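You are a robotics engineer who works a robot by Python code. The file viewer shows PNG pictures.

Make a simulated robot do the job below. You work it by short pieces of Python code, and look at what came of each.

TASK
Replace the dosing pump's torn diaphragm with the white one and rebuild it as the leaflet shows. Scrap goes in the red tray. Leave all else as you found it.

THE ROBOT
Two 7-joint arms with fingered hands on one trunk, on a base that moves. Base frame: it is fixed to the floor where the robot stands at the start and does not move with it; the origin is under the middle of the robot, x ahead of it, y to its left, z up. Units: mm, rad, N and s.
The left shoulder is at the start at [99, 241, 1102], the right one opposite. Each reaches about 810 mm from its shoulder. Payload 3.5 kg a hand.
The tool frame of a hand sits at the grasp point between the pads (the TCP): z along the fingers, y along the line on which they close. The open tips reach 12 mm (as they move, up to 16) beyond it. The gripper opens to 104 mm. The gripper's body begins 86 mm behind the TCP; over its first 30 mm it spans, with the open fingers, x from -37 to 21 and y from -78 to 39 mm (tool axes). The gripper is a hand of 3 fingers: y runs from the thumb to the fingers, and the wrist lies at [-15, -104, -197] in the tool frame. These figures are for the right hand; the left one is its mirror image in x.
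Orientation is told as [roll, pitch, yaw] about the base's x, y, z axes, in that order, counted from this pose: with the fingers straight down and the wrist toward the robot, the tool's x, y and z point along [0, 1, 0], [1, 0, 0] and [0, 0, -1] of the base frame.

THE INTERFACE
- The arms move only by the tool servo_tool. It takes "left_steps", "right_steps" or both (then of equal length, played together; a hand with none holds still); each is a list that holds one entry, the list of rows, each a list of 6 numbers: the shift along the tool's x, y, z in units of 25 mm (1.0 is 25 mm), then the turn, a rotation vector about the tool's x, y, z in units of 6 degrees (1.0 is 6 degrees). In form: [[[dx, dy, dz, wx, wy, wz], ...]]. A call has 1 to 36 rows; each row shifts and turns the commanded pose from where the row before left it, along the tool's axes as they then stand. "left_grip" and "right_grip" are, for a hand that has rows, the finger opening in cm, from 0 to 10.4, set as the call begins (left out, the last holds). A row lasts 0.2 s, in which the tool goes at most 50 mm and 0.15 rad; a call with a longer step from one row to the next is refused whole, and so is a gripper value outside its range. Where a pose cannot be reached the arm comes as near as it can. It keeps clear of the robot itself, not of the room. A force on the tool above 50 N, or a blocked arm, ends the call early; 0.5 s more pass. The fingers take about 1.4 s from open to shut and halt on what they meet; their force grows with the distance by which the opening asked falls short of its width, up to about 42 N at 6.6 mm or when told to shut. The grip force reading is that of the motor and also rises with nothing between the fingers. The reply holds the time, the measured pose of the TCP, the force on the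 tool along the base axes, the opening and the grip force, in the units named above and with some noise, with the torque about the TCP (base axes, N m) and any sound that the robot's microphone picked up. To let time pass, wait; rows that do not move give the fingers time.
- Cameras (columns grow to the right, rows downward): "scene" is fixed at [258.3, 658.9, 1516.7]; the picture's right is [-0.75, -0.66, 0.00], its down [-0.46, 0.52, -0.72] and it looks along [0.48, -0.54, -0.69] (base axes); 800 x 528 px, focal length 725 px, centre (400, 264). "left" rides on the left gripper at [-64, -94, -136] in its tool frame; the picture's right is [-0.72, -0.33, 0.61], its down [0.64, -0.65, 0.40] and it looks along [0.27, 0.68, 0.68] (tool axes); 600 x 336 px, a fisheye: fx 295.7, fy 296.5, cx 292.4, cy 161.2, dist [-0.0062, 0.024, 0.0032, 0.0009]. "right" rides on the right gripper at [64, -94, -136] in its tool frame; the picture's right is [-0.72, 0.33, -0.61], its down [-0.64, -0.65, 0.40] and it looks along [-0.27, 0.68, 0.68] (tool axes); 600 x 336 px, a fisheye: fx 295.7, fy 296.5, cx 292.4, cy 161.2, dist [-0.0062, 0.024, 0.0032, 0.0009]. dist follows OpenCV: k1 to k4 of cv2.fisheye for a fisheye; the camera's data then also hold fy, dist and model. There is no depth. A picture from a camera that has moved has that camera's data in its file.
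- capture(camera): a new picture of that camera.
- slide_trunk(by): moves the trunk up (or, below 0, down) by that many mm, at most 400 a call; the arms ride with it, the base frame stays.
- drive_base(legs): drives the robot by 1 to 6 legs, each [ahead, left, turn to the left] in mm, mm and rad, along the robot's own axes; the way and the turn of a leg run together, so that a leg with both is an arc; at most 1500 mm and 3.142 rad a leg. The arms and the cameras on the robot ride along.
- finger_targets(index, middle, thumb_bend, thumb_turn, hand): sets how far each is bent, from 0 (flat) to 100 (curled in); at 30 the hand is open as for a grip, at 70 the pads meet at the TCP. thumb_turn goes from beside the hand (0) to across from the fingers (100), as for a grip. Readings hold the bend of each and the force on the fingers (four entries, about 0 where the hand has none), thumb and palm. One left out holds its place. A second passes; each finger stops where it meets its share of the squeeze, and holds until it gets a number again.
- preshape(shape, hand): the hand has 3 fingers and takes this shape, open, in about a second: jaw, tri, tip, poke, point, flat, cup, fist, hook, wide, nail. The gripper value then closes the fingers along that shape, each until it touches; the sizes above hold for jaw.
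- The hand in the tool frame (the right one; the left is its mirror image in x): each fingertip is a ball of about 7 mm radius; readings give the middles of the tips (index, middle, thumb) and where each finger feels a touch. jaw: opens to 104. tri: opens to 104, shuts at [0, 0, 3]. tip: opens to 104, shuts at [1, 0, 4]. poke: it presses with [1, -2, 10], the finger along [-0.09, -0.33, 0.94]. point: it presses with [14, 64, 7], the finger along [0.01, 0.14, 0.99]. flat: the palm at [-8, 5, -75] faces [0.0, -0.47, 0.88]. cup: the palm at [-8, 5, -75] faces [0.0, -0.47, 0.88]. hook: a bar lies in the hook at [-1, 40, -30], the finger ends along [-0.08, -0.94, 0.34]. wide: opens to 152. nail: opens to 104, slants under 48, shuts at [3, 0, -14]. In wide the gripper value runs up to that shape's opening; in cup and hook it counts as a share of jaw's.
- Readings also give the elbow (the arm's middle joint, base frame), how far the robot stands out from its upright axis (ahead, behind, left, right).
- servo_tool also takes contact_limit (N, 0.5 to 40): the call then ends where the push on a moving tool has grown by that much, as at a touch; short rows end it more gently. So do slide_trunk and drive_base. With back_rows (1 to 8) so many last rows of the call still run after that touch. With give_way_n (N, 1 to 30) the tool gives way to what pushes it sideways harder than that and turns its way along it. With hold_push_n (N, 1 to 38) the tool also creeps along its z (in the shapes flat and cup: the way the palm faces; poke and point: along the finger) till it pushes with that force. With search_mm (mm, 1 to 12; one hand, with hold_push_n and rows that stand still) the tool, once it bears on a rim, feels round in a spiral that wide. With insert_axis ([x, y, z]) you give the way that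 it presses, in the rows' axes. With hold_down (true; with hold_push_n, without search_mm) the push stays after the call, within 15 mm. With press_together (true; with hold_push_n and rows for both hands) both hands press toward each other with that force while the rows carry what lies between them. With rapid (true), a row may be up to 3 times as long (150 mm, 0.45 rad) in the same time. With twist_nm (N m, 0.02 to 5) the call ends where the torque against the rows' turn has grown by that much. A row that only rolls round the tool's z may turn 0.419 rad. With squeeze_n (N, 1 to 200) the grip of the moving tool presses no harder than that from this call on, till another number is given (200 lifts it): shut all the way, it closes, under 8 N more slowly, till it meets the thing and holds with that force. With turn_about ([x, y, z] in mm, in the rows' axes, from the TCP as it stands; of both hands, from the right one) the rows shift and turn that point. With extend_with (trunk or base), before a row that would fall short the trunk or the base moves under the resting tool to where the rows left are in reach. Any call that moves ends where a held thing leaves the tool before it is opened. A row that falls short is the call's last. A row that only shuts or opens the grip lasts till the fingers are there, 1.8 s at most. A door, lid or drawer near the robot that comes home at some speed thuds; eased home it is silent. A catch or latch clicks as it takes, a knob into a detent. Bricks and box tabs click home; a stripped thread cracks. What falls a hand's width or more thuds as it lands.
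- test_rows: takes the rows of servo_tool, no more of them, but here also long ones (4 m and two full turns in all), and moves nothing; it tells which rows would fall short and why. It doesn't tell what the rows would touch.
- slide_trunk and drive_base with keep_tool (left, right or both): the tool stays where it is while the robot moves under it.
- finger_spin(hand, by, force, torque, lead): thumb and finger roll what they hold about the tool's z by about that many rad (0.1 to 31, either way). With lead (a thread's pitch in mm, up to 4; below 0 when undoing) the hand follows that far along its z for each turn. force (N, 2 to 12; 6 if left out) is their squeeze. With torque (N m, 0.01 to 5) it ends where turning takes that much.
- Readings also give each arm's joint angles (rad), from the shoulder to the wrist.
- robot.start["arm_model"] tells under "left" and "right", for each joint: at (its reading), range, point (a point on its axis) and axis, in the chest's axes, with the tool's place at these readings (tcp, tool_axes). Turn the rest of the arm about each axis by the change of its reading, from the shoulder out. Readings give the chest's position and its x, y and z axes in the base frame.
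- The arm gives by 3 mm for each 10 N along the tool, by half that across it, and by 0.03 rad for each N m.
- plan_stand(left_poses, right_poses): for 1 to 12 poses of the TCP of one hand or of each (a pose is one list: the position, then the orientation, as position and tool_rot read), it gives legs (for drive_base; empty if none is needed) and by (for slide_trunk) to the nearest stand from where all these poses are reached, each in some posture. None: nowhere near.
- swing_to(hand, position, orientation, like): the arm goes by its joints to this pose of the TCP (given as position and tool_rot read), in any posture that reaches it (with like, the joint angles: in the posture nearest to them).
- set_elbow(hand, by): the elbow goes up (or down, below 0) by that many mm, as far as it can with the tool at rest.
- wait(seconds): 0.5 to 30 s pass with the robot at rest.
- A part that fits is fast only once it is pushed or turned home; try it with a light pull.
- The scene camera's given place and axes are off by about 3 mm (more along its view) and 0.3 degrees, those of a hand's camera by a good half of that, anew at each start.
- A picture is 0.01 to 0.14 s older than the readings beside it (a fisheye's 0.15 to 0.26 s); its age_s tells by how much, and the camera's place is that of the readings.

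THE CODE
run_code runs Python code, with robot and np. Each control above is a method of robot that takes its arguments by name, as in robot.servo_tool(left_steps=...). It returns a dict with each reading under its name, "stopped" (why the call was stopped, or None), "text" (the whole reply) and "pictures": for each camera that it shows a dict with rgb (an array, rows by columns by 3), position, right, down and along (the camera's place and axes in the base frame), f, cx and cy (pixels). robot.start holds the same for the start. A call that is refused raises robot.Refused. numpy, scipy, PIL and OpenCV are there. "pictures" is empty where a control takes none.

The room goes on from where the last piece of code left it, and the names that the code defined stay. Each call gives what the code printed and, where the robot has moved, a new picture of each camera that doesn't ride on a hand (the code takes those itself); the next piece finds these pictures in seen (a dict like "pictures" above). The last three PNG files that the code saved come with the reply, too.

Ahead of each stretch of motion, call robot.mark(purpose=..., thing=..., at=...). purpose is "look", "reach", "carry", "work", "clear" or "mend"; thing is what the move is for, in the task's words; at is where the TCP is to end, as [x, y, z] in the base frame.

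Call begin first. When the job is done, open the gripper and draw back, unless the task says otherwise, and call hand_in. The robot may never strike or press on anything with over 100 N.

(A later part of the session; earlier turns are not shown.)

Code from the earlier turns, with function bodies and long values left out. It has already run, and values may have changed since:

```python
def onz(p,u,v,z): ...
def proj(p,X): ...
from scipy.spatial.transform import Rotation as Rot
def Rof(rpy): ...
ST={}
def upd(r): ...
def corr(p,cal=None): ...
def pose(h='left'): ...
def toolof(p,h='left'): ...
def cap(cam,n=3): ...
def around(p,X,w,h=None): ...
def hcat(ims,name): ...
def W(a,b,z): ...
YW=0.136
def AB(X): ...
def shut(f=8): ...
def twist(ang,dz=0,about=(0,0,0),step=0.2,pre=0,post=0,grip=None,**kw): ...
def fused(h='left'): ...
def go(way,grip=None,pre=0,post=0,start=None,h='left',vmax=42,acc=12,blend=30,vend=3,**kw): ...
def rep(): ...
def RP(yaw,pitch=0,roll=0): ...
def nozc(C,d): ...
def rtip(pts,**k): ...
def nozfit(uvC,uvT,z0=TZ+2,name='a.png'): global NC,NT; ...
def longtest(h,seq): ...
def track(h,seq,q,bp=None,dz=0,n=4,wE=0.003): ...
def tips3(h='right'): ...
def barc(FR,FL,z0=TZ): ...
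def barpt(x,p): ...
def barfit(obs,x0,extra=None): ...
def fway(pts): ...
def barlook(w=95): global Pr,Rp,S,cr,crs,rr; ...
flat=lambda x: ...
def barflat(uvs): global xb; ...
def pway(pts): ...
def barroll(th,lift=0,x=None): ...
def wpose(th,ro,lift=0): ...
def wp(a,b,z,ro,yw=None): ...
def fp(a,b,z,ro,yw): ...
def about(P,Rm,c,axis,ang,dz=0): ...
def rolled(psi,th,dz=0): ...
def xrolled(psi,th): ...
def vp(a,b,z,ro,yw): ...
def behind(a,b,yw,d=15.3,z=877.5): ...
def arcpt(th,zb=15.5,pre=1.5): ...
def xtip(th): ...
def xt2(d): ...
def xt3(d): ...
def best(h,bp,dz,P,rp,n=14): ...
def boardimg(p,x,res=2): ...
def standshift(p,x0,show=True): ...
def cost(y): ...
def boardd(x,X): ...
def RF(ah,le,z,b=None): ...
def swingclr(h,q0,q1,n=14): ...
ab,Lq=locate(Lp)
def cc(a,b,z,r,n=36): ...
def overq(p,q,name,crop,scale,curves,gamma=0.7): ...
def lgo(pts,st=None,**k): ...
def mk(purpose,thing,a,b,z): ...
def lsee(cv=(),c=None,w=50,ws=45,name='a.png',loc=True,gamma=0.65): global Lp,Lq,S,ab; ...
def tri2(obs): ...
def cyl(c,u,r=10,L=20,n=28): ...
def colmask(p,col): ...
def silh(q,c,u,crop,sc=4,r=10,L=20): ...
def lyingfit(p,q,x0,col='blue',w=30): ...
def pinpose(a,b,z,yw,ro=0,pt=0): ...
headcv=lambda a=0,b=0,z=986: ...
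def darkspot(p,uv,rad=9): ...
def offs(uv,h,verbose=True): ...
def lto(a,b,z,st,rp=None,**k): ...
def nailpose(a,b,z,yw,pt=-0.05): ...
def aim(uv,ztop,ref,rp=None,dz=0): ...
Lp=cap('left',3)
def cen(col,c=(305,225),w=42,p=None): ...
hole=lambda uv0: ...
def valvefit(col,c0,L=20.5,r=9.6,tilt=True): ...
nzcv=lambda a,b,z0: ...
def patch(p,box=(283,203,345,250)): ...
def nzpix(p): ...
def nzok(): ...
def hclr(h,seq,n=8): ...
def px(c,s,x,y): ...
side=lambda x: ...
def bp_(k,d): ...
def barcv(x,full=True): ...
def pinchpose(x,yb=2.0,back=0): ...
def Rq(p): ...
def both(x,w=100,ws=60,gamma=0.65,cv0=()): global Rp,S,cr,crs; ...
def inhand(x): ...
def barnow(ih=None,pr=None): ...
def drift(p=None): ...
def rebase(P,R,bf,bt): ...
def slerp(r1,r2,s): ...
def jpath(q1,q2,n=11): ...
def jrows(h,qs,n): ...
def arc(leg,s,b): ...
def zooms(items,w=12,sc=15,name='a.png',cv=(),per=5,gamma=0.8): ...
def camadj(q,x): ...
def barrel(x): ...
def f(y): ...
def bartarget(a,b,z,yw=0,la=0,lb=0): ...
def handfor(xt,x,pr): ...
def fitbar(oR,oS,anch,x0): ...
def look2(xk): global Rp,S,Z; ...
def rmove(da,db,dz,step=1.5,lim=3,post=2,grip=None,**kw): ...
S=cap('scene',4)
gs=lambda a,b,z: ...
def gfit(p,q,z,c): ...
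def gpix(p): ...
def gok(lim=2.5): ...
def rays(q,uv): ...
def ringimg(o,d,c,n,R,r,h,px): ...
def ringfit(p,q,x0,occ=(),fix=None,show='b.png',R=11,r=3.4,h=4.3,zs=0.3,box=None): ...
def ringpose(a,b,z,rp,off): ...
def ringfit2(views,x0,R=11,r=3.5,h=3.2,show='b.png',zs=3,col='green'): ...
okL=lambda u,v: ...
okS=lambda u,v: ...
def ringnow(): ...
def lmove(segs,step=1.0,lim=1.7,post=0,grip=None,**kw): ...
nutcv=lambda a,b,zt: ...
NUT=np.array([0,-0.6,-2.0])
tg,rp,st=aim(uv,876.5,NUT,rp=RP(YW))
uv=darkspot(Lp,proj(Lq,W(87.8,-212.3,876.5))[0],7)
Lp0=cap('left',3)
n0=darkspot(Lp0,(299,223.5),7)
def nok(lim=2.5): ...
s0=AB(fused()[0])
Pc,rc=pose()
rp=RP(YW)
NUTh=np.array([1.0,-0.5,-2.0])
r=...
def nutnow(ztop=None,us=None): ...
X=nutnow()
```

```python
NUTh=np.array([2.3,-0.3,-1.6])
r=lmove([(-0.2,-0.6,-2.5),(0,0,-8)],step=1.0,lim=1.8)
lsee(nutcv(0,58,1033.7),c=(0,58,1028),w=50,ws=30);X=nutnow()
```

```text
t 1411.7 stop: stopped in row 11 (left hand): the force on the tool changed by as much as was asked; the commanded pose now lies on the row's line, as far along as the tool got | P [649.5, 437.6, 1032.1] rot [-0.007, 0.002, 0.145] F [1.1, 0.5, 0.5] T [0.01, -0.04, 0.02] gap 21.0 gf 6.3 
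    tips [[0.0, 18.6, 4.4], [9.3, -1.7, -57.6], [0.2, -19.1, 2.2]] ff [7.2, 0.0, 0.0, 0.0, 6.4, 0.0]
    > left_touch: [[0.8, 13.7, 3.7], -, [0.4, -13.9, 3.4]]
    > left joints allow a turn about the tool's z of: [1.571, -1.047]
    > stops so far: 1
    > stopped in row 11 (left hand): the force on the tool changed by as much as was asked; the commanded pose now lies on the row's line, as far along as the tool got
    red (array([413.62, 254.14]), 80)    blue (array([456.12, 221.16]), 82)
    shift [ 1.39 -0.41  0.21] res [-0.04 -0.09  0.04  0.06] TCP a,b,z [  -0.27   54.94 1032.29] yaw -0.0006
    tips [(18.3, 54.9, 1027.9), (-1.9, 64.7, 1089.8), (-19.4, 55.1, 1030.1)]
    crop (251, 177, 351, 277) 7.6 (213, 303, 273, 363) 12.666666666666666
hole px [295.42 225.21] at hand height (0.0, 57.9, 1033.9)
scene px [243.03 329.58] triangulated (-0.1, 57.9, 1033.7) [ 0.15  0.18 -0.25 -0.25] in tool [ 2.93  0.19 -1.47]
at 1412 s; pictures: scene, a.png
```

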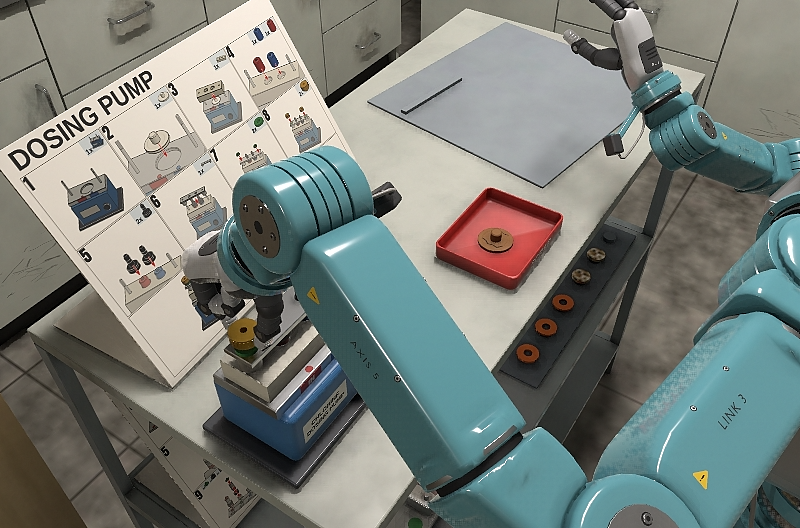

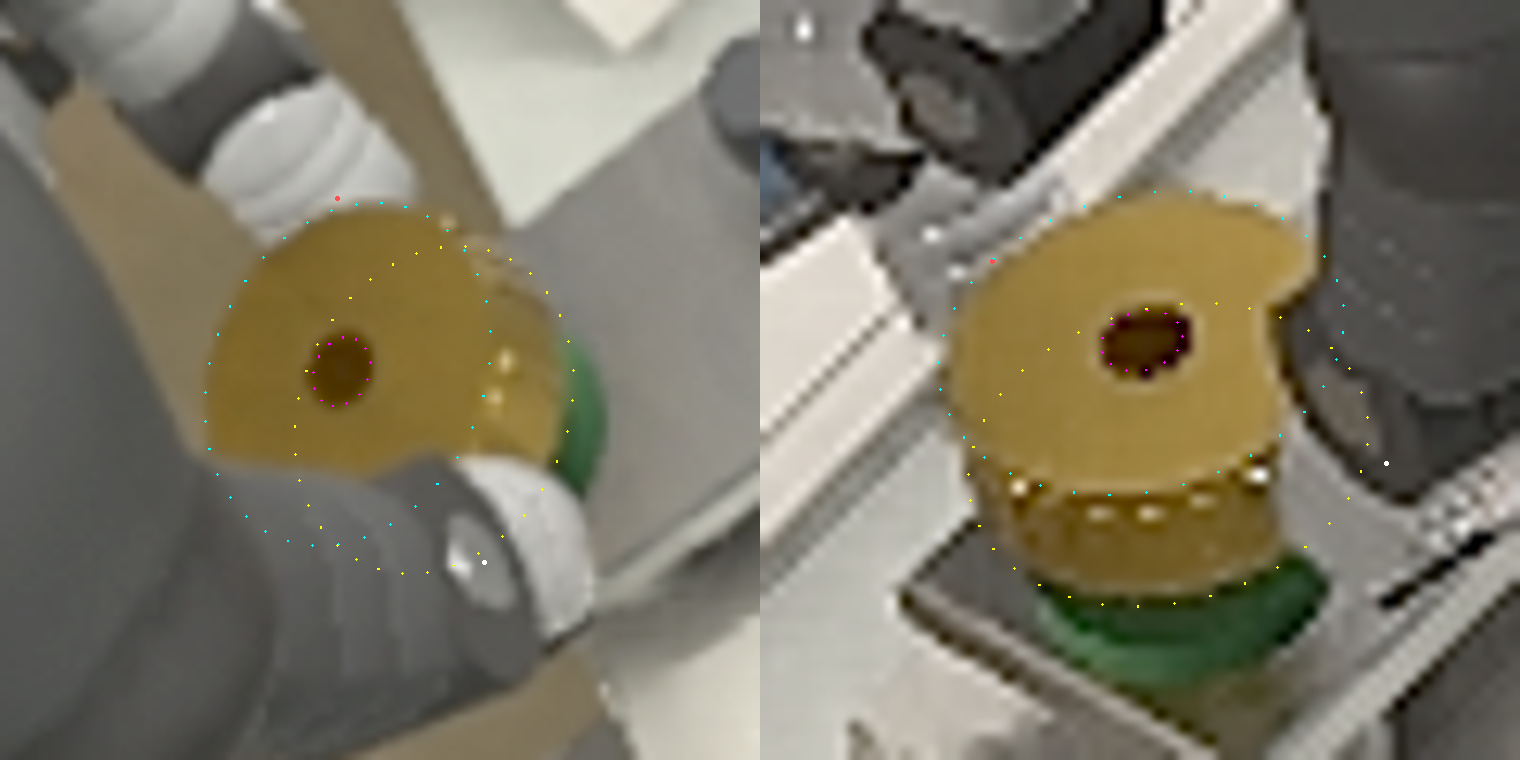

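```python
def trows(ang,dz=0,step=0.2,dxy=(0,0)):
    n=max(2,int(np.ceil(abs(ang)/step))+2);w=np.minimum(np.minimum(np.arange(n)+0.7,np.arange(n)[::-1]+0.7),2.0);w/=w.sum()
    return [[0,0,float(-dz/25*k),0,0,float(-ang*k/np.radians(6))] for k in w]
def ttest(ang):
    return robot.test_rows(left_steps=[trows(ang,step=0.25)])['text'].split('\n')[0][:230]
for a_ in (-1.4,-1.6,-1.8,-2.0,1.0,1.5,2.0,2.3): print(a_,ttest(a_))
q_=np.array(ST['left_joint angles'])
track('left',[(W(0,58,1032),RP(YW+k)) for k in (0,-0.5,-1.0,-1.5,-1.8)],q_,wE=0.01)
track('left',[(W(0,58,1032),RP(YW+k)) for k in (0,0.5,1.0,1.5,2.0,2.3)],q_,wE=0.01)
```

```text
-1.4 every row is in reach
-1.6 every row is in reach
-1.8 every row is in reach
-2.0 every row is in reach
1.0 every row is in reach
1.5 every row is in reach
2.0 every row is in reach
2.3 every row is in reach
(-0.0, 58.0, 1032.0) err 0.0 [ 1.94  1.75 -1.25  1.79  1.47 -1.4   0.26] margin 0.61 elbow (-351.6, 117.1, 1105.5)
(-0.0, 58.0, 1032.0) err 0.0 [ 1.6   1.73 -0.98  1.56  1.85 -1.37 -0.39] margin 0.64 elbow (-342.3, 114.9, 1120.8)
(-0.0, 58.0, 1032.0) err 0.0 [ 0.45  1.67  0.08  1.26  2.13 -1.56 -0.99] margin 0.45 elbow (-303.9, 103.7, 1139.4)
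(-0.0, 58.0, 1032.0) err 0.0 [-0.42  1.85  0.74  0.91  2.36 -1.82 -1.57] margin 0.18 elbow (-251.2, 74.9, 1170.0)
(-0.0, 58.0, 1032.0) err 0.0 [-0.58  2.01  0.7   0.7   2.49 -1.99 -1.94] margin 0.02 elbow (-215.0, 46.2, 1185.1)
(-0.0, 58.0, 1032.0) err 0.0 [ 1.94  1.75 -1.25  1.79  1.47 -1.4   0.26] margin 0.61 elbow (-351.6, 117.1, 1105.5)
(-0.0, 58.0, 1032.0) err 0.0 [ 1.43  1.74 -0.82  1.91  1.25 -1.52  0.89] margin 0.48 elbow (-343.2, 114.4, 1129.6)
(-0.0, 58.0, 1032.0) err 0.0 [ 0.48  1.8  -0.    1.9   1.22 -1.7   1.46] margin 0.31 elbow (-315.3, 99.9, 1175.1)
(-0.0, 58.0, 1032.0) err 0.0 [ 0.04  2.03  0.23  1.75  1.42 -1.77  1.95] margin 0.23 elbow (-279.9, 64.6, 1232.7)
(-0.0, 58.0, 1032.0) err 0.0 [-0.18  2.25  0.2   1.49  1.75 -1.81  2.29] margin 0.2 elbow (-240.7, 17.4, 1268.0)
(-0.0, 58.0, 1032.0) err 0.0 [-0.29  2.36  0.14  1.31  1.96 -1.84  2.44] margin 0.17 elbow (-217.1, -9.2, 1274.2)
at 1412 s; pictures: scene
```

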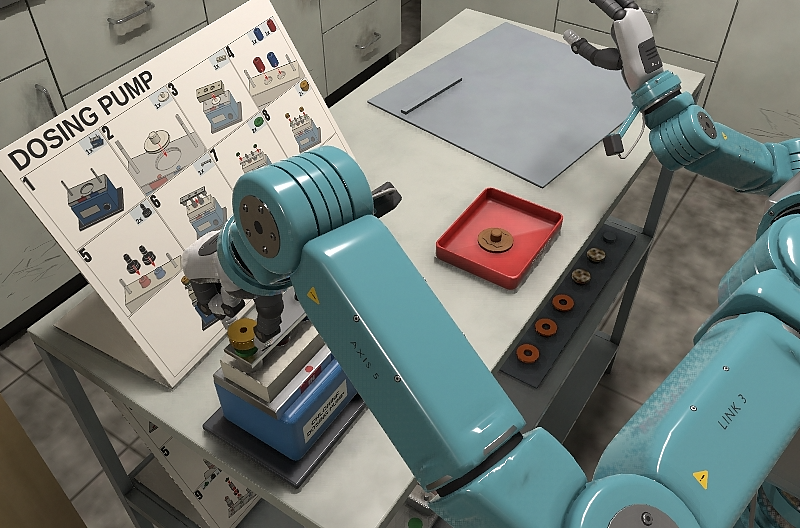

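```python
mk('work','thumb nut',0,58,1028)
r=twist(-1.3,dz=-0.7,about=(2.9,0.2,0),step=0.16,post=2,twist_nm=0.2)
def nsee(b,zt,show=True):
    "hole of the nut in the hand camera: its place in the tool frame and in the pump frame"
    global Lp,S,Lq
    Lp=cap('left',3);Lq=corr(Lp);Pc,rc=toolof(Lp);Pf,rf=fused()
    u=darkspot(Lp,darkspot(Lp,proj(Lq,Pc+Rof(rc)@np.array([0,0,Pf[2]-zt]))[0],9),7)
    h=zt-Pf[2];X=onz(Lq,*u,Pc[2]+h);o=Rof(rc).T@(X-Pc)
    print('   hole px',u.round(1),'in tool',o.round(1),'TCP',AB(Pf),'yaw',round(rf[2]-YW,3),'tilt',rf[:2].round(3),'nut',AB(X))
    if show:
        S=cap('scene',3);cv=nutcv(0,b,zt);hcat([overq(Lp,Lq,None,(245,170,355,280),6.5,cv,0.65),overq(S,corr(S),None,around(S,W(0,b,zt-6),36),9.9,cv,0.65)],'a.png')
    return o
o=nsee(58,1033.5)
```

```text
t 1414.5 stop: None | P [646.0, 437.9, 1032.4] rot [-0.006, -0.004, -1.154] F [-0.2, -0.9, 0.4] T [-0.02, -0.01, 0.02] gap 21.9 gf 5.5 
    tips [[0.0, 18.6, 4.4], [7.8, -1.9, -58.3], [0.2, -19.1, 2.2]] ff [6.0, 0.0, 0.1, 0.0, 5.6, 0.0]
    > left_mean force: [-0.23, -1.13, 0.63]
    > left_touch: [[1.2, 13.4, 3.9], -, [0.5, -14.4, 3.3]]
    > right_mean force: [-0.04, 0.3, -0.04]
    > left joints allow a turn about the tool's z of: [0.349, -2.443]
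    > stops so far: 1
   hole px [294.4 225.8] in tool [ 3.4 -0.1 -2.2] TCP (-3.8, 57.0, 1031.3) yaw -1.297 tilt [-0.01 -0.  ] nut (-0.6, 59.3, 1032.9)
at 1415 s; pictures: scene, a.png
```

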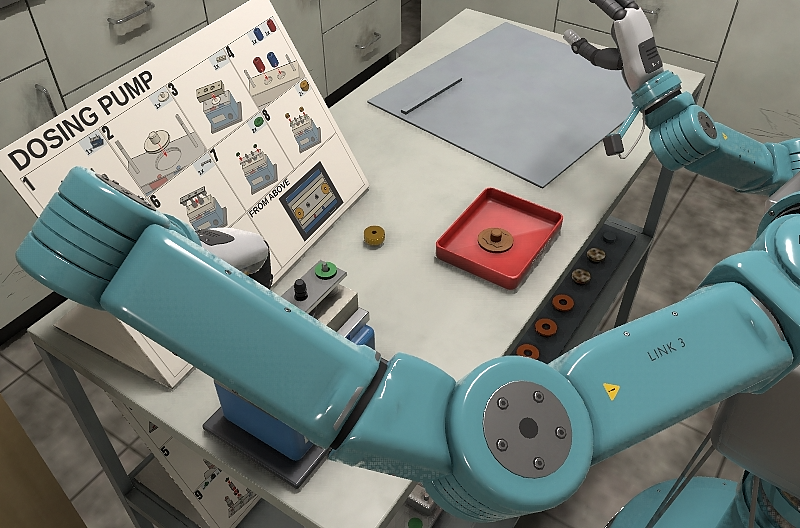

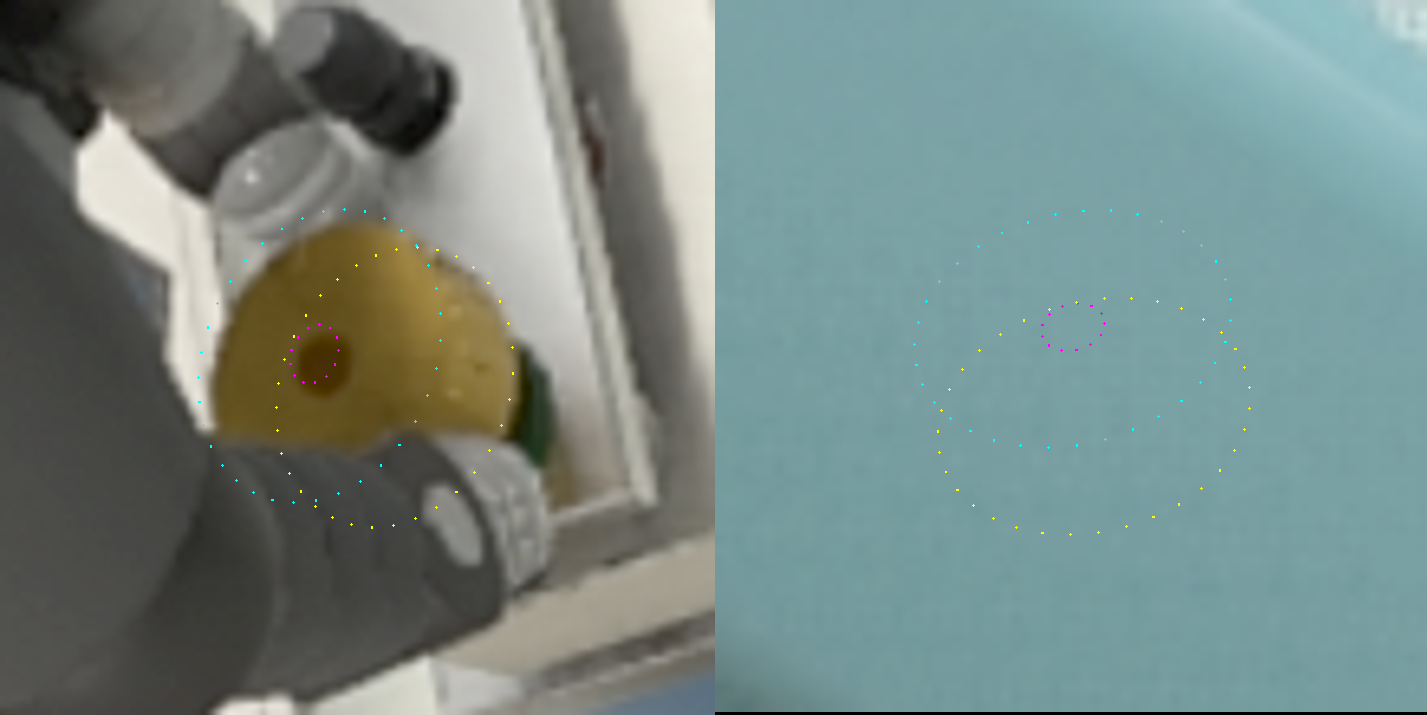

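```python
NC=np.array([0.3,-0.5,-1.8])
def windback(o,yaw_to,grip=3.4,step=0.25,dz=None):
    P,rp=fused();ang=yaw_to-(rp[2]-YW);d=(np.array(o)-NC)/25
    if dz is not None: d[2]=-dz/25
    tilt=Rot.from_matrix(Rof(rp).T@Rof(RP(rp[2]))).as_rotvec()/np.radians(6)
    first=[[0]*6]+[[float(d[0]),float(d[1]),float(d[2]),float(tilt[0]),float(tilt[1]),0]]
    rows=first+trows(ang,step=step)+[[0]*6]*2
    t=robot.test_rows(left_steps=[rows])['text'].split('\n')[0];assert t.startswith('every row'),t
    r=robot.servo_tool(left_steps=[rows],left_grip=grip);upd(r)
    print('back: t',r['t'],'stop',r['stopped'],'gap',r['left_finger_gap'],'ff',r['left_finger forces'],'F',r['left_mean force'] if 'left_mean force' in r else r['left_wrist_force'],'q',r['left_joint angles']);return r
r=windback(o,1.3)
o=nsee(58,1033.4)
```

```text
back: t 1419.7 stop None gap 33.6 ff [0.0, 0.0, 0.0, 0.1, 0.0, 0.0] F [0.39, 0.25, 0.27] q [2.721, 1.447, -2.15, 1.827, 1.082, -2.014, 1.663]
   hole px [300.  222.5] in tool [-1.3 -1.2 -2.9] TCP (-1.2, 58.2, 1030.4) yaw 1.302 tilt [-0.01 -0.  ] nut (0.1, 56.3, 1033.1)
at 1420 s; pictures: scene, a.png
```

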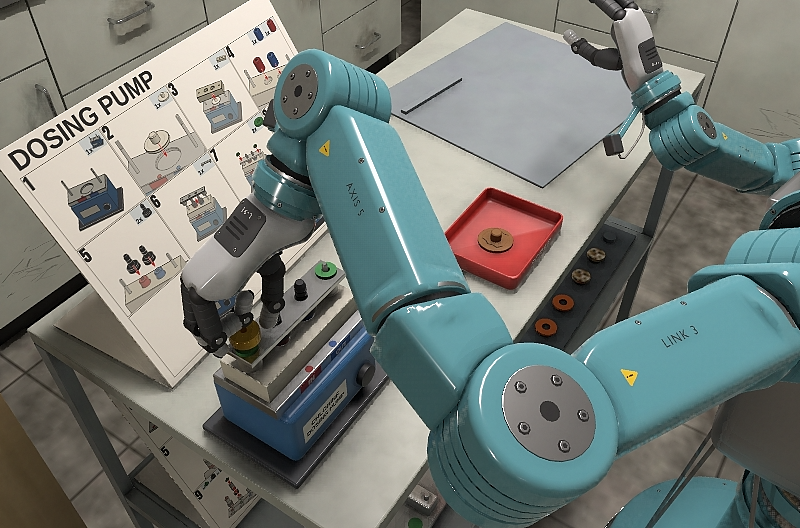

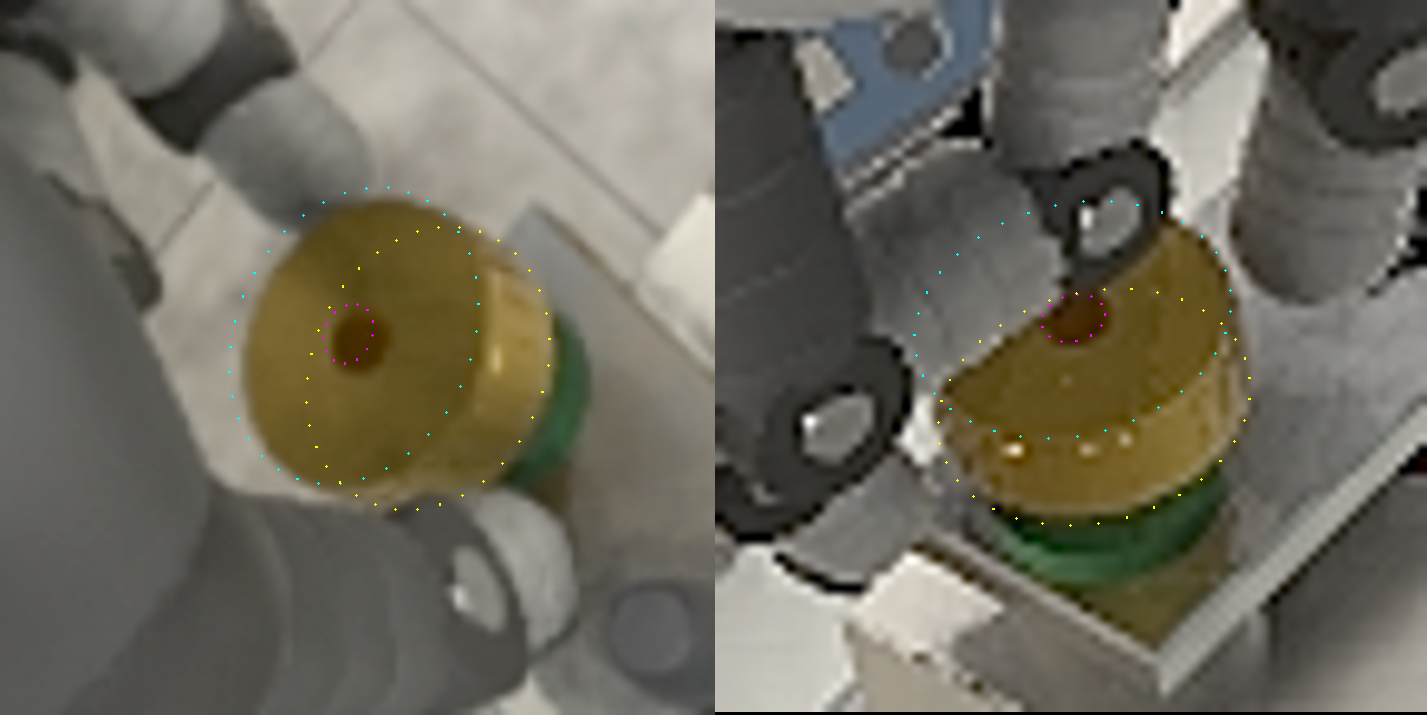

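```python
def stroke(o,yaw_to,sq=10,nm=0.15,step=0.22):
    P,rp=fused();ang=yaw_to-(rp[2]-YW);y0=rp[2]
    r=robot.servo_tool(left_steps=[[[0]*6]],left_grip=0,squeeze_n=sq);upd(r)
    assert 18<r['left_finger_gap']<28,r['left_finger_gap']
    r=robot.servo_tool(left_steps=[trows(ang,dz=ang/(2*np.pi),step=step)+[[0]*6]*2],turn_about=[float(o[0]),float(o[1]),0.],twist_nm=nm);upd(r)
    turned=r['left_tool_rot'][2]-y0
    print('turn: t',r['t'],'by',round(turned,2),'stop',r['stopped'],'gap',r['left_finger_gap'],'gf',r['left_finger_force'],'F',r.get('left_mean force',r['left_wrist_force']),'T',r['left_ft_torque'],'touch',r.get('left_touch'))
    for l in r['text'].split('\n'):
        if 'sound' in l or 'hear' in l or 'click' in l: print('   >',l)
    return r,turned
TURN=1.3
r,t_=stroke((-0.7,-0.6),-1.3);TURN-=t_
zt=1033.7-TURN/(2*np.pi);o=nsee(58,zt)
```

```text
turn: t 1424.4 by -2.6 stop None gap 23.5 gf 10.1 F [-1.85, 1.94, 0.15] T [0.05, 0.0, 0.04] touch [[0.7, 13.4, 4.0], None, [-1.0, -15.3, 2.9]]
   hole px [300.  222.8] in tool [-0.8 -0.8 -2.1] TCP (0.2, 57.3, 1030.9) yaw -1.302 tilt [ 0.01 -0.01] nut (-1.0, 58.6, 1033.0)
at 1424 s; pictures: scene, a.png
```

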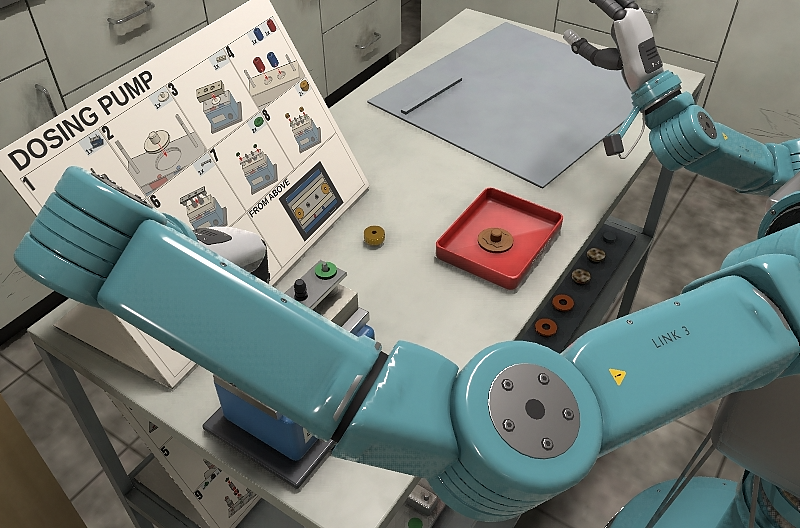

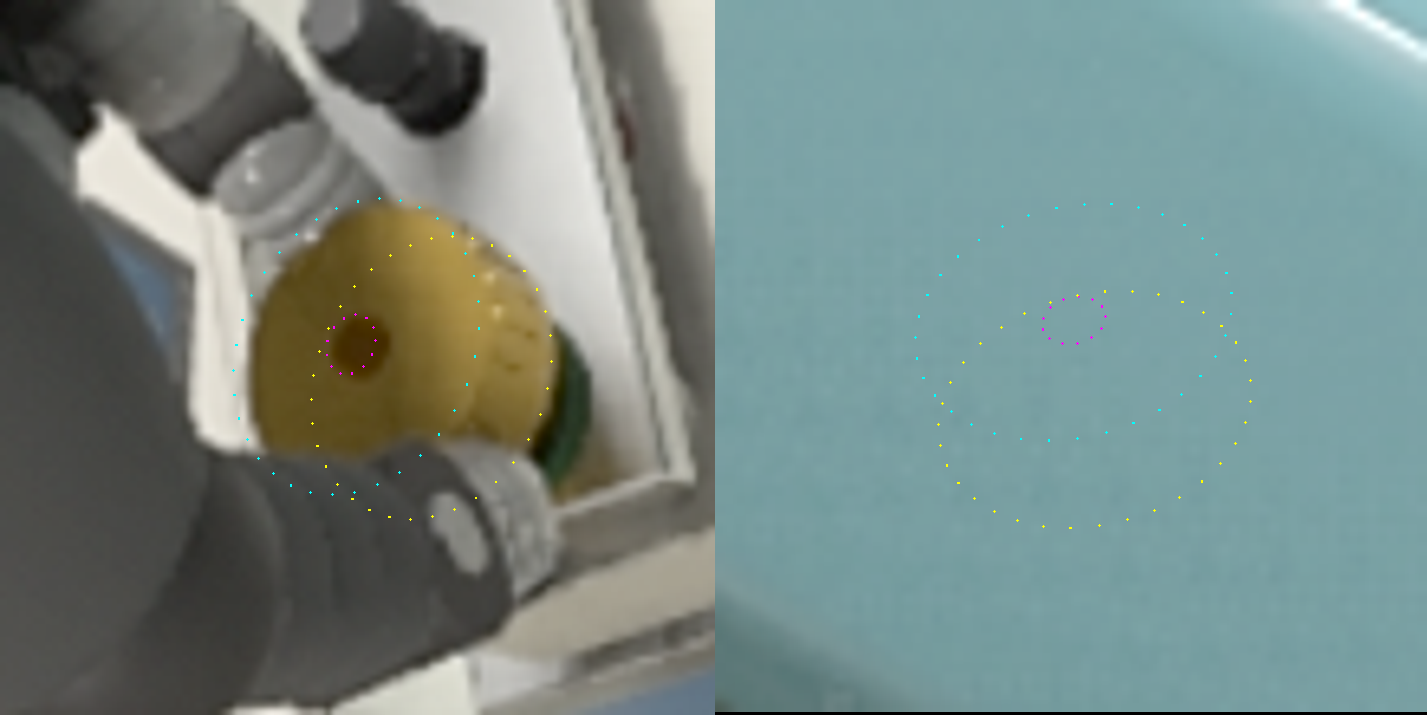

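```python
def cycle(b,z0,n,ya=1.25,yb=-1.3,sq=10,nm=0.15,keep=None):
    global TURN,o,SN
    for i in range(n):
        zt=z0-TURN/(2*np.pi);Pf,rf=fused();dz=(zt-1.9)-Pf[2]
        oc=NC+0.6*(np.array(o)-NC)
        r=windback(oc,ya,dz=float(np.clip(dz,-1,1)))
        if r['stopped'] or max(r['left_finger forces'])>1.5: print('halt after wind-back');return False
        o=nsee(b,zt,show=False);SN.append((round(TURN,1),cap('scene',3)))
        if np.abs(o[:2]-NC[:2]).max()>2.6: print('halt: off centre');return False
        r,t_=stroke(0.7*o[:2]+0.3*NC[:2],yb,sq=sq,nm=nm);TURN-=t_
        o=nsee(b,z0-TURN/(2*np.pi),show=False);print('   turns',round(TURN/(2*np.pi),2))
        if r['stopped'] or np.linalg.norm(r['left_mean force'])>8: return False
    return True
def nshow(b,z0,k=4):
    hcat([overq(s,corr(s),None,around(s,W(0,b,1024),24),10,nutcv(0,b,z0-t/(2*np.pi)),0.65) for t,s in SN[-k:]],'a.png')
SN=[]
ok=cycle(58,1033.7,3);nshow(58,1033.7);print(ok)
```

```text
back: t 1428.9 stop None gap 34.6 ff [0.0, 0.0, 0.0, 0.1, 0.0, 0.0] F [-0.18, 0.29, -0.33] q [2.602, 1.464, -2.0, 1.838, 1.059, -2.019, 1.599]
   hole px [298.1 222.7] in tool [ 0.5  0.3 -1.8] TCP (0.1, 56.8, 1031.2) yaw 1.249 tilt [ 0. -0.] nut (0.0, 57.2, 1033.0)
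turn: t 1433.8 by -2.55 stop None gap 22.5 gf 10.3 F [-3.05, 1.79, 0.02] T [0.01, 0.0, 0.06] touch [[0.0, 13.2, 5.0], None, [-0.8, -14.6, 2.9]]
   hole px [299.5 224.1] in tool [ 0.4 -0.5 -1. ] TCP (-0.4, 57.2, 1031.6) yaw -1.297 tilt [ 0. -0.] nut (-0.2, 58.3, 1032.9)
   turns 1.03
back: t 1438.2 stop None gap 35.8 ff [0.0, 0.0, 0.0, 0.0, 0.0, 0.0] F [-0.13, 0.51, -0.07] q [2.52, 1.464, -1.929, 1.838, 1.049, -2.023, 1.6]
   hole px [297.6 222.4] in tool [ 0.6  0.6 -2. ] TCP (-0.2, 57.0, 1030.7) yaw 1.252 tilt [ 0.01 -0.01] nut (-0.4, 57.8, 1032.6)
turn: t 1443.2 by -2.55 stop None gap 24.3 gf 10.4 F [0.97, 0.01, 0.33] T [0.01, -0.03, 0.07] touch [[-1.4, 13.9, 4.0], None, [0.1, -12.1, 2.6]]
   hole px [298.5 223.2] in tool [ 0.3 -0.3 -2. ] TCP (-1.5, 57.8, 1030.3) yaw -1.302 tilt [-0.    0.01] nut (-0.7, 58.7, 1031.9)
   turns 1.43
back: t 1447.6 stop None gap 35.2 ff [0.0, 0.0, 0.1, 0.0, 0.0, 0.0] F [-0.12, -0.27, -0.61] q [2.55, 1.47, -1.963, 1.84, 1.054, -2.016, 1.604]
   hole px [299.4 222.1] in tool [-0.5  0.1 -1.8] TCP (-1.8, 57.9, 1030.5) yaw 1.251 tilt [0. 0.] nut (-0.7, 58.3, 1031.7)
turn: t 1452.1 by -2.56 stop None gap 25.3 gf 9.9 F [1.39, 3.06, -0.05] T [0.01, 0.01, 0.04] touch [[-0.5, 13.1, 2.7], None, [0.9, -13.9, 3.2]]
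   hole px [299.3 221.2] in tool [-0.6  0.6 -1.9] TCP (0.3, 59.1, 1029.9) yaw -1.308 tilt [ 0. -0.] nut (0.3, 59.0, 1031.9)
   turns 1.84
True
at 1452 s; pictures: scene, a.png
```

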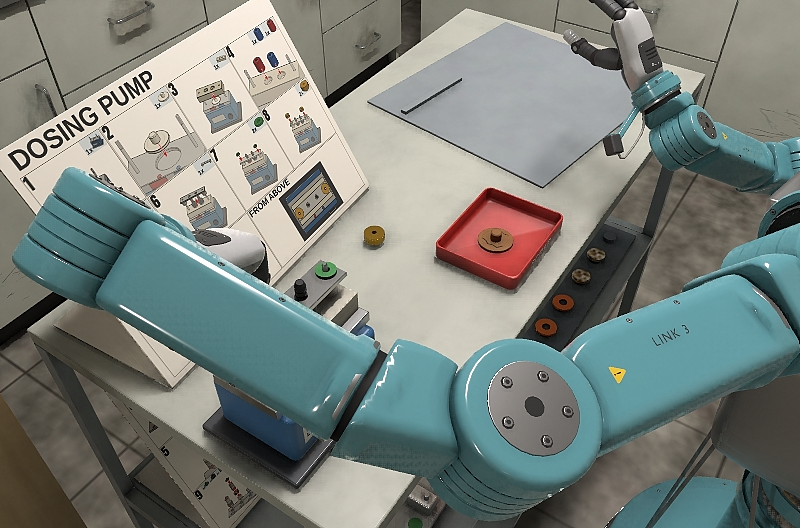

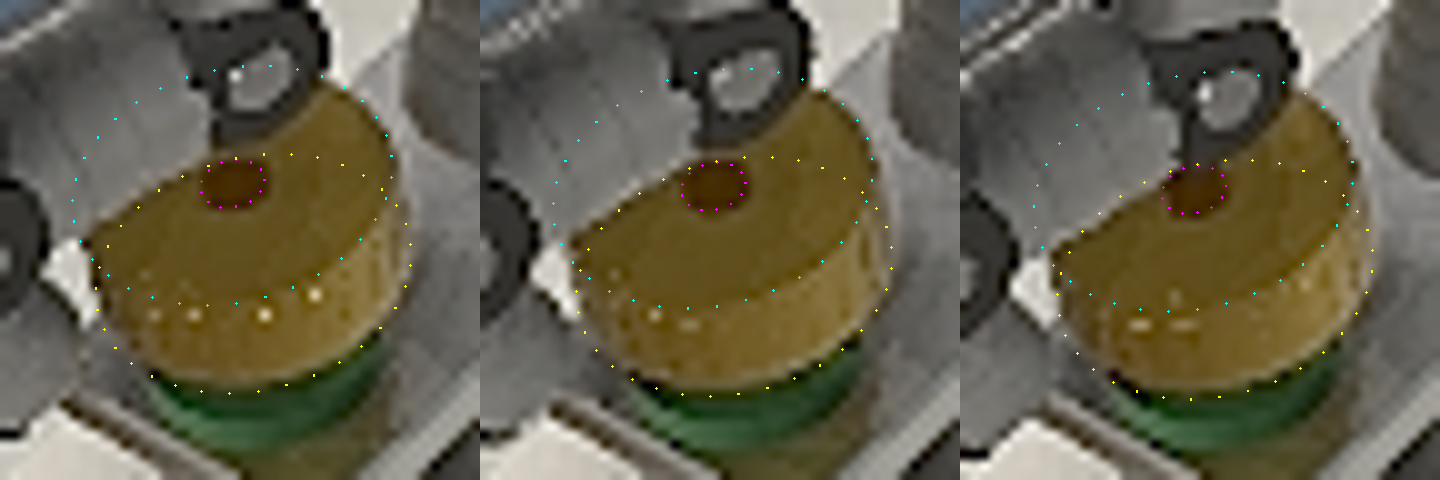

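```python
ok=cycle(58,1033.7,7);nshow(58,1033.7);print(ok)
```

```text
back: t 1456.5 stop None gap 34.2 ff [0.0, 0.0, 0.1, 0.0, 0.0, 0.0] F [0.16, 0.36, 0.12] q [2.538, 1.47, -1.95, 1.841, 1.058, -2.016, 1.607]
   hole px [299.1 220.8] in tool [-0.5  1.1 -1.6] TCP (-2.2, 57.2, 1030.2) yaw 1.253 tilt [0. 0.] nut (-1.4, 58.7, 1031.4)
turn: t 1461.3 by -2.56 stop None gap 23.9 gf 9.2 F [-2.1, 1.89, -0.06] T [0.01, 0.02, 0.03] touch [[-0.4, 14.0, 2.9], None, [0.8, -13.8, 2.3]]
   hole px [299.5 222.4] in tool [ 0.1  0.6 -0.7] TCP (-0.5, 58.8, 1030.8) yaw -1.307 tilt [-0. -0.] nut (-0.7, 58.9, 1032.2)
   turns 2.25
back: t 1465.7 stop None gap 32.4 ff [0.0, 0.1, 0.0, 0.0, 0.1, 0.1] F [-0.09, 0.12, -0.45] q [2.447, 1.475, -1.868, 1.847, 1.042, -2.014, 1.614]
   hole px [300.1 221.1] in tool [-1.3  0.  -2.3] TCP (-0.7, 56.4, 1029.2) yaw 1.257 tilt [-0. -0.] nut (1.0, 56.3, 1031.0)
turn: t 1470.4 by -2.56 stop None gap 21.7 gf 9.7 F [-3.29, 0.58, -0.16] T [0.03, 0.02, 0.05] touch [[-1.4, 12.8, 3.1], None, [-2.1, -15.1, 2.4]]
   hole px [300.5 222.1] in tool [-1.3 -0.7 -2.3] TCP (0.8, 57.3, 1028.8) yaw -1.304 tilt [ 0.   -0.01] nut (-0.3, 58.1, 1030.8)
   turns 2.65
back: t 1474.9 stop None gap 32.2 ff [0.0, 0.0, 0.0, 0.0, 0.0, 0.0] F [0.14, -0.07, -0.34] q [2.182, 1.47, -1.611, 1.834, 1.012, -2.023, 1.597]
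   hole px [298.7 224.5] in tool [ 0.7 -0.9 -1.7] TCP (0.2, 57.0, 1029.3) yaw 1.25 tilt [ 0.01 -0.01] nut (-0.7, 56.8, 1031.1)
turn: t 1479.6 by -2.55 stop None gap 22.1 gf 9.7 F [-3.37, -1.08, 0.01] T [0.01, -0.03, 0.0] touch [[0.9, 13.5, 4.0], None, [1.3, -13.8, 2.6]]
   hole px [297.7 225.4] in tool [ 1.9 -0.5 -1. ] TCP (-2.4, 57.2, 1029.7) yaw -1.296 tilt [-0.01  0.01] nut (-0.6, 57.6, 1031.0)
   turns 3.06
back: t 1484.0 stop None gap 33.1 ff [0.0, 0.0, 0.0, 0.0, 0.0, 0.0] F [0.18, -0.02, 0.0] q [2.08, 1.477, -1.52, 1.843, 1.011, -2.012, 1.609]
   hole px [297.6 222.1] in tool [ 0.8  1.1 -1.5] TCP (-0.2, 56.8, 1029.2) yaw 1.251 tilt [-0.  0.] nut (-1.7, 57.5, 1030.3)
turn: t 1488.8 by -2.56 stop None gap 23.2 gf 10.0 F [-0.79, 1.37, -0.33] T [-0.02, 0.0, 0.02] touch [[-0.3, 12.9, 3.7], None, [-0.5, -14.4, 2.5]]
   hole px [298.4 223.8] in tool [ 0.9 -0.1 -1.3] TCP (-1.1, 58.4, 1028.9) yaw -1.303 tilt [-0. -0.] nut (-0.4, 59.1, 1029.2)
   turns 3.47
back: t 1493.2 stop None gap 34.5 ff [0.0, 0.0, 0.1, 0.0, 0.0, 0.0] F [0.06, -0.14, -0.39] q [1.899, 1.48, -1.339, 1.847, 0.986, -2.018, 1.6]
   hole px [298.4 223.6] in tool [ 0.8  0.  -1.3] TCP (-0.3, 58.1, 1029.0) yaw 1.25 tilt [-0.   -0.01] nut (-1.1, 58.4, 1030.3)
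turn: t 1498.0 by -2.55 stop None gap 22.3 gf 9.6 F [1.31, 0.32, -0.01] T [-0.05, -0.04, 0.02] touch [[-0.9, 14.1, 3.4], None, [0.5, -13.9, 3.2]]
   hole px [298.2 223.8] in tool [ 0.5 -0.6 -2.3] TCP (-1.3, 58.3, 1027.6) yaw -1.302 tilt [0.01 0.01] nut (-1.3, 59.6, 1029.0)
   turns 3.87
back: t 1502.3 stop None gap 34.0 ff [0.1, 0.0, 0.0, 0.0, 0.0, 0.1] F [0.15, 0.25, -0.3] q [1.967, 1.485, -1.41, 1.847, 1.0, -2.012, 1.607]
   hole px [301.  221.9] in tool [-0.8  0.4 -0.5] TCP (-2.0, 57.9, 1029.4) yaw 1.253 tilt [-0.01  0.  ] nut (-1.1, 57.3, 1029.0)
turn: t 1507.5 by -2.55 stop None gap 23.7 gf 10.3 F [-0.67, -0.12, 0.17] T [0.0, -0.02, 0.09] touch [[0.9, 13.9, 3.7], None, [-1.3, -14.1, 2.2]]
   hole px [299.1 224.2] in tool [ 0.5 -0.7 -1.4] TCP (-1.0, 57.4, 1028.0) yaw -1.297 tilt [-0.   -0.01] nut (-1.3, 57.8, 1029.2)
   turns 4.28
back: t 1512.0 stop None gap 34.9 ff [0.0, 0.0, 0.0, 0.0, 0.0, 0.0] F [-0.21, 0.07, -0.01] q [1.78, 1.478, -1.215, 1.847, 0.976, -2.019, 1.592]
   hole px [300.6 224. ] in tool [-0.3 -1.  -1. ] TCP (-0.2, 58.5, 1028.4) yaw 1.247 tilt [-0.01 -0.  ] nut (-0.1, 57.6, 1029.5)
turn: t 1516.9 by -1.84 stop stopped in row 11 (left hand): the torque grew by the amount asked; the commanded pose is now the measured one gap 21.5 gf 10.4 F [-3.5, -3.2, 1.0] T [0.0, 0.03, 0.1] touch [[-0.4, 11.8, 3.7], None, [0.5, -14.9, 3.0]]
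   hole px [297.  227.9] in tool [ 3.5 -1.  -0.1] TCP (-1.3, 53.7, 1029.0) yaw -0.59 tilt [ 0.01 -0.01] nut (-0.2, 57.0, 1029.3)
   turns 4.57
False
at 1517 s; pictures: scene, a.png
```

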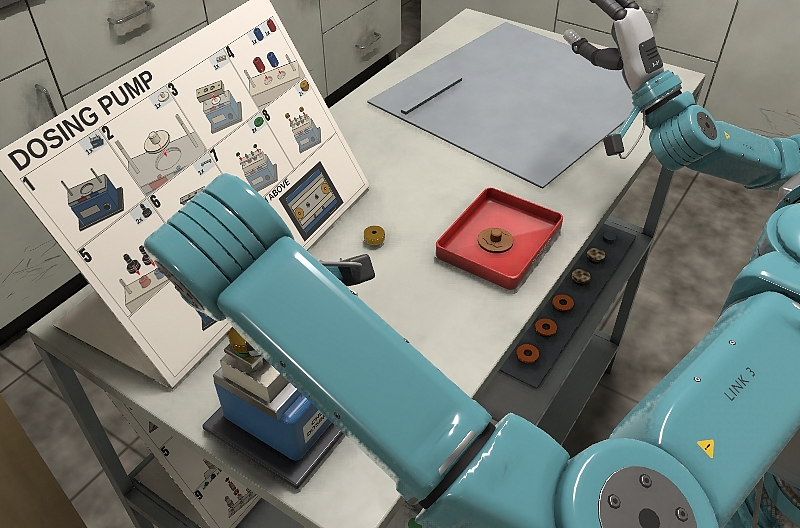

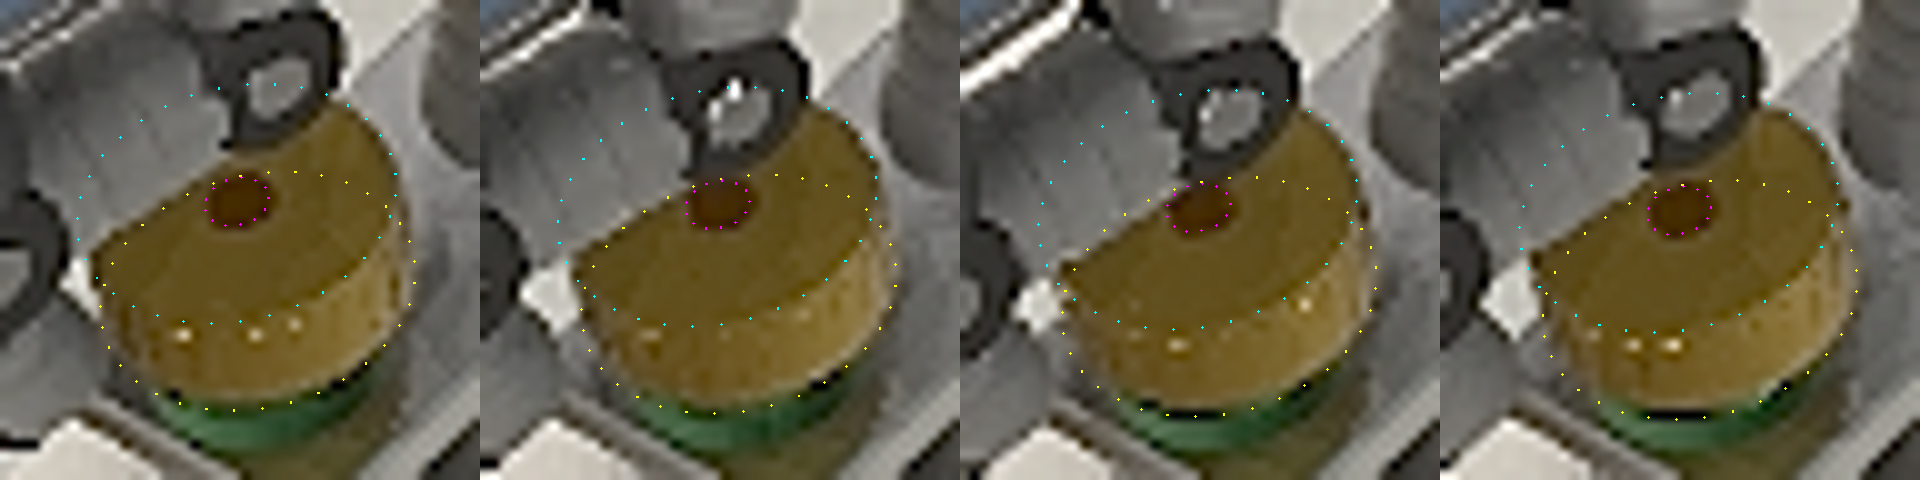

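```python
r=windback(NC+0.8*(o-NC),0.5,dz=-1.0)
o=nsee(58,1029.3,show=False);La=Lp
assert np.abs(o[:2]-NC[:2]).max()<2.2
r,t_=stroke(0.7*o[:2]+0.3*NC[:2],-0.1,sq=20,nm=0.24,step=0.05)
print(r['text'])
o=nsee(58,1029.3)
```

```text
back: t 1520.5 stop None gap 34.3 ff [0.1, 0.0, 0.0, 0.0, 0.0, 0.0] F [-0.33, -0.01, -0.18] q [1.642, 1.716, -1.077, 1.918, 1.197, -1.508, 0.899]
   hole px [298.9 225.6] in tool [ 1.3 -1.  -0.8] TCP (1.1, 56.9, 1028.5) yaw 0.502 tilt [-0.  0.] nut (-0.4, 57.9, 1028.8)
turn: t 1525.6 by -0.61 stop None gap 19.5 gf 19.7 F [2.05, -12.82, -0.08] T [-0.02, -0.03, -0.05] touch [[1.2, 9.7, 2.7], None, [-2.2, -12.2, 1.8]]
t: 1525.6
left_position: [651.9, 433.8, 1027.8]
left_tool_rot: [-0.007, 0.008, 0.033]
left_wrist_force: [1.9, -12.7, -0.2]
left_mean force: [2.05, -12.82, -0.08]
left_ft_torque: [-0.02, -0.03, -0.05]
left_finger_gap: 19.5
left_finger_force: 19.7
left_shape: tip
left_bend: [66.0, 100.0, 62.0, 100.0]
left_finger forces: [19.3, 0.1, 0.1, 0.0, 16.4, 0.1]
left_fingertips: [[-0.5, 12.6, 3.0], [9.2, -2.2, -59.0], [-4.2, -15.6, 2.5]]
left_touch: [[1.2, 9.7, 2.7], -, [-2.2, -12.2, 1.8]]
left_joint angles: [1.742, 1.768, -1.183, 1.766, 1.567, -1.281, 0.143]
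left_elbow: [287.0, 446.7, 1129.3]
right_position: [718.7, -202.4, 1080.4]
right_tool_rot: [1.958, -1.565, -2.105]
right_wrist_force: [-0.2, 0.0, -0.1]
right_mean force: [-0.19, 0.11, -0.08]
right_ft_torque: [-0.02, 0.02, 0.02]
right_finger_gap: 44.7
right_finger_force: 0.0
right_shape: wide
right_bend: [53.0, 53.0, 53.0, 100.0]
right_finger forces: [0.0, 0.0, 0.0, 0.0, 0.0, 0.0]
right_fingertips: [[5.8, 29.3, 3.2], [-10.8, 29.8, 5.0], [-0.2, -30.0, 2.5]]
right_joint angles: [0.714, 0.286, -0.976, 2.079, -1.424, -1.066, 1.323]
right_elbow: [395.5, -411.5, 863.7]
left joints allow a turn about the tool's z of: [1.396, -1.222]
trunk travel left (down, up): [-214.0, 540.0]
robot x, y, heading: [171.5, -86.0, -0.094]
stands out: [567.0, 240.0, 618.0, 372.0]
chest position: [246.9, -95.5, 1121.4]
chest axes: [[0.9743, -0.0908, -0.2059], [0.0931, 0.9957, 0.0013], [0.2049, -0.0204, 0.9786]]
stops so far: 1
   hole px [303.9 233.7] in tool [-0.1 -8.3 -1.8] TCP (0.9, 50.6, 1027.4) yaw -0.11 tilt [-0.01  0.01] nut (-7.9, 51.1, 1029.4)
at 1526 s; pictures: scene, a.png
```

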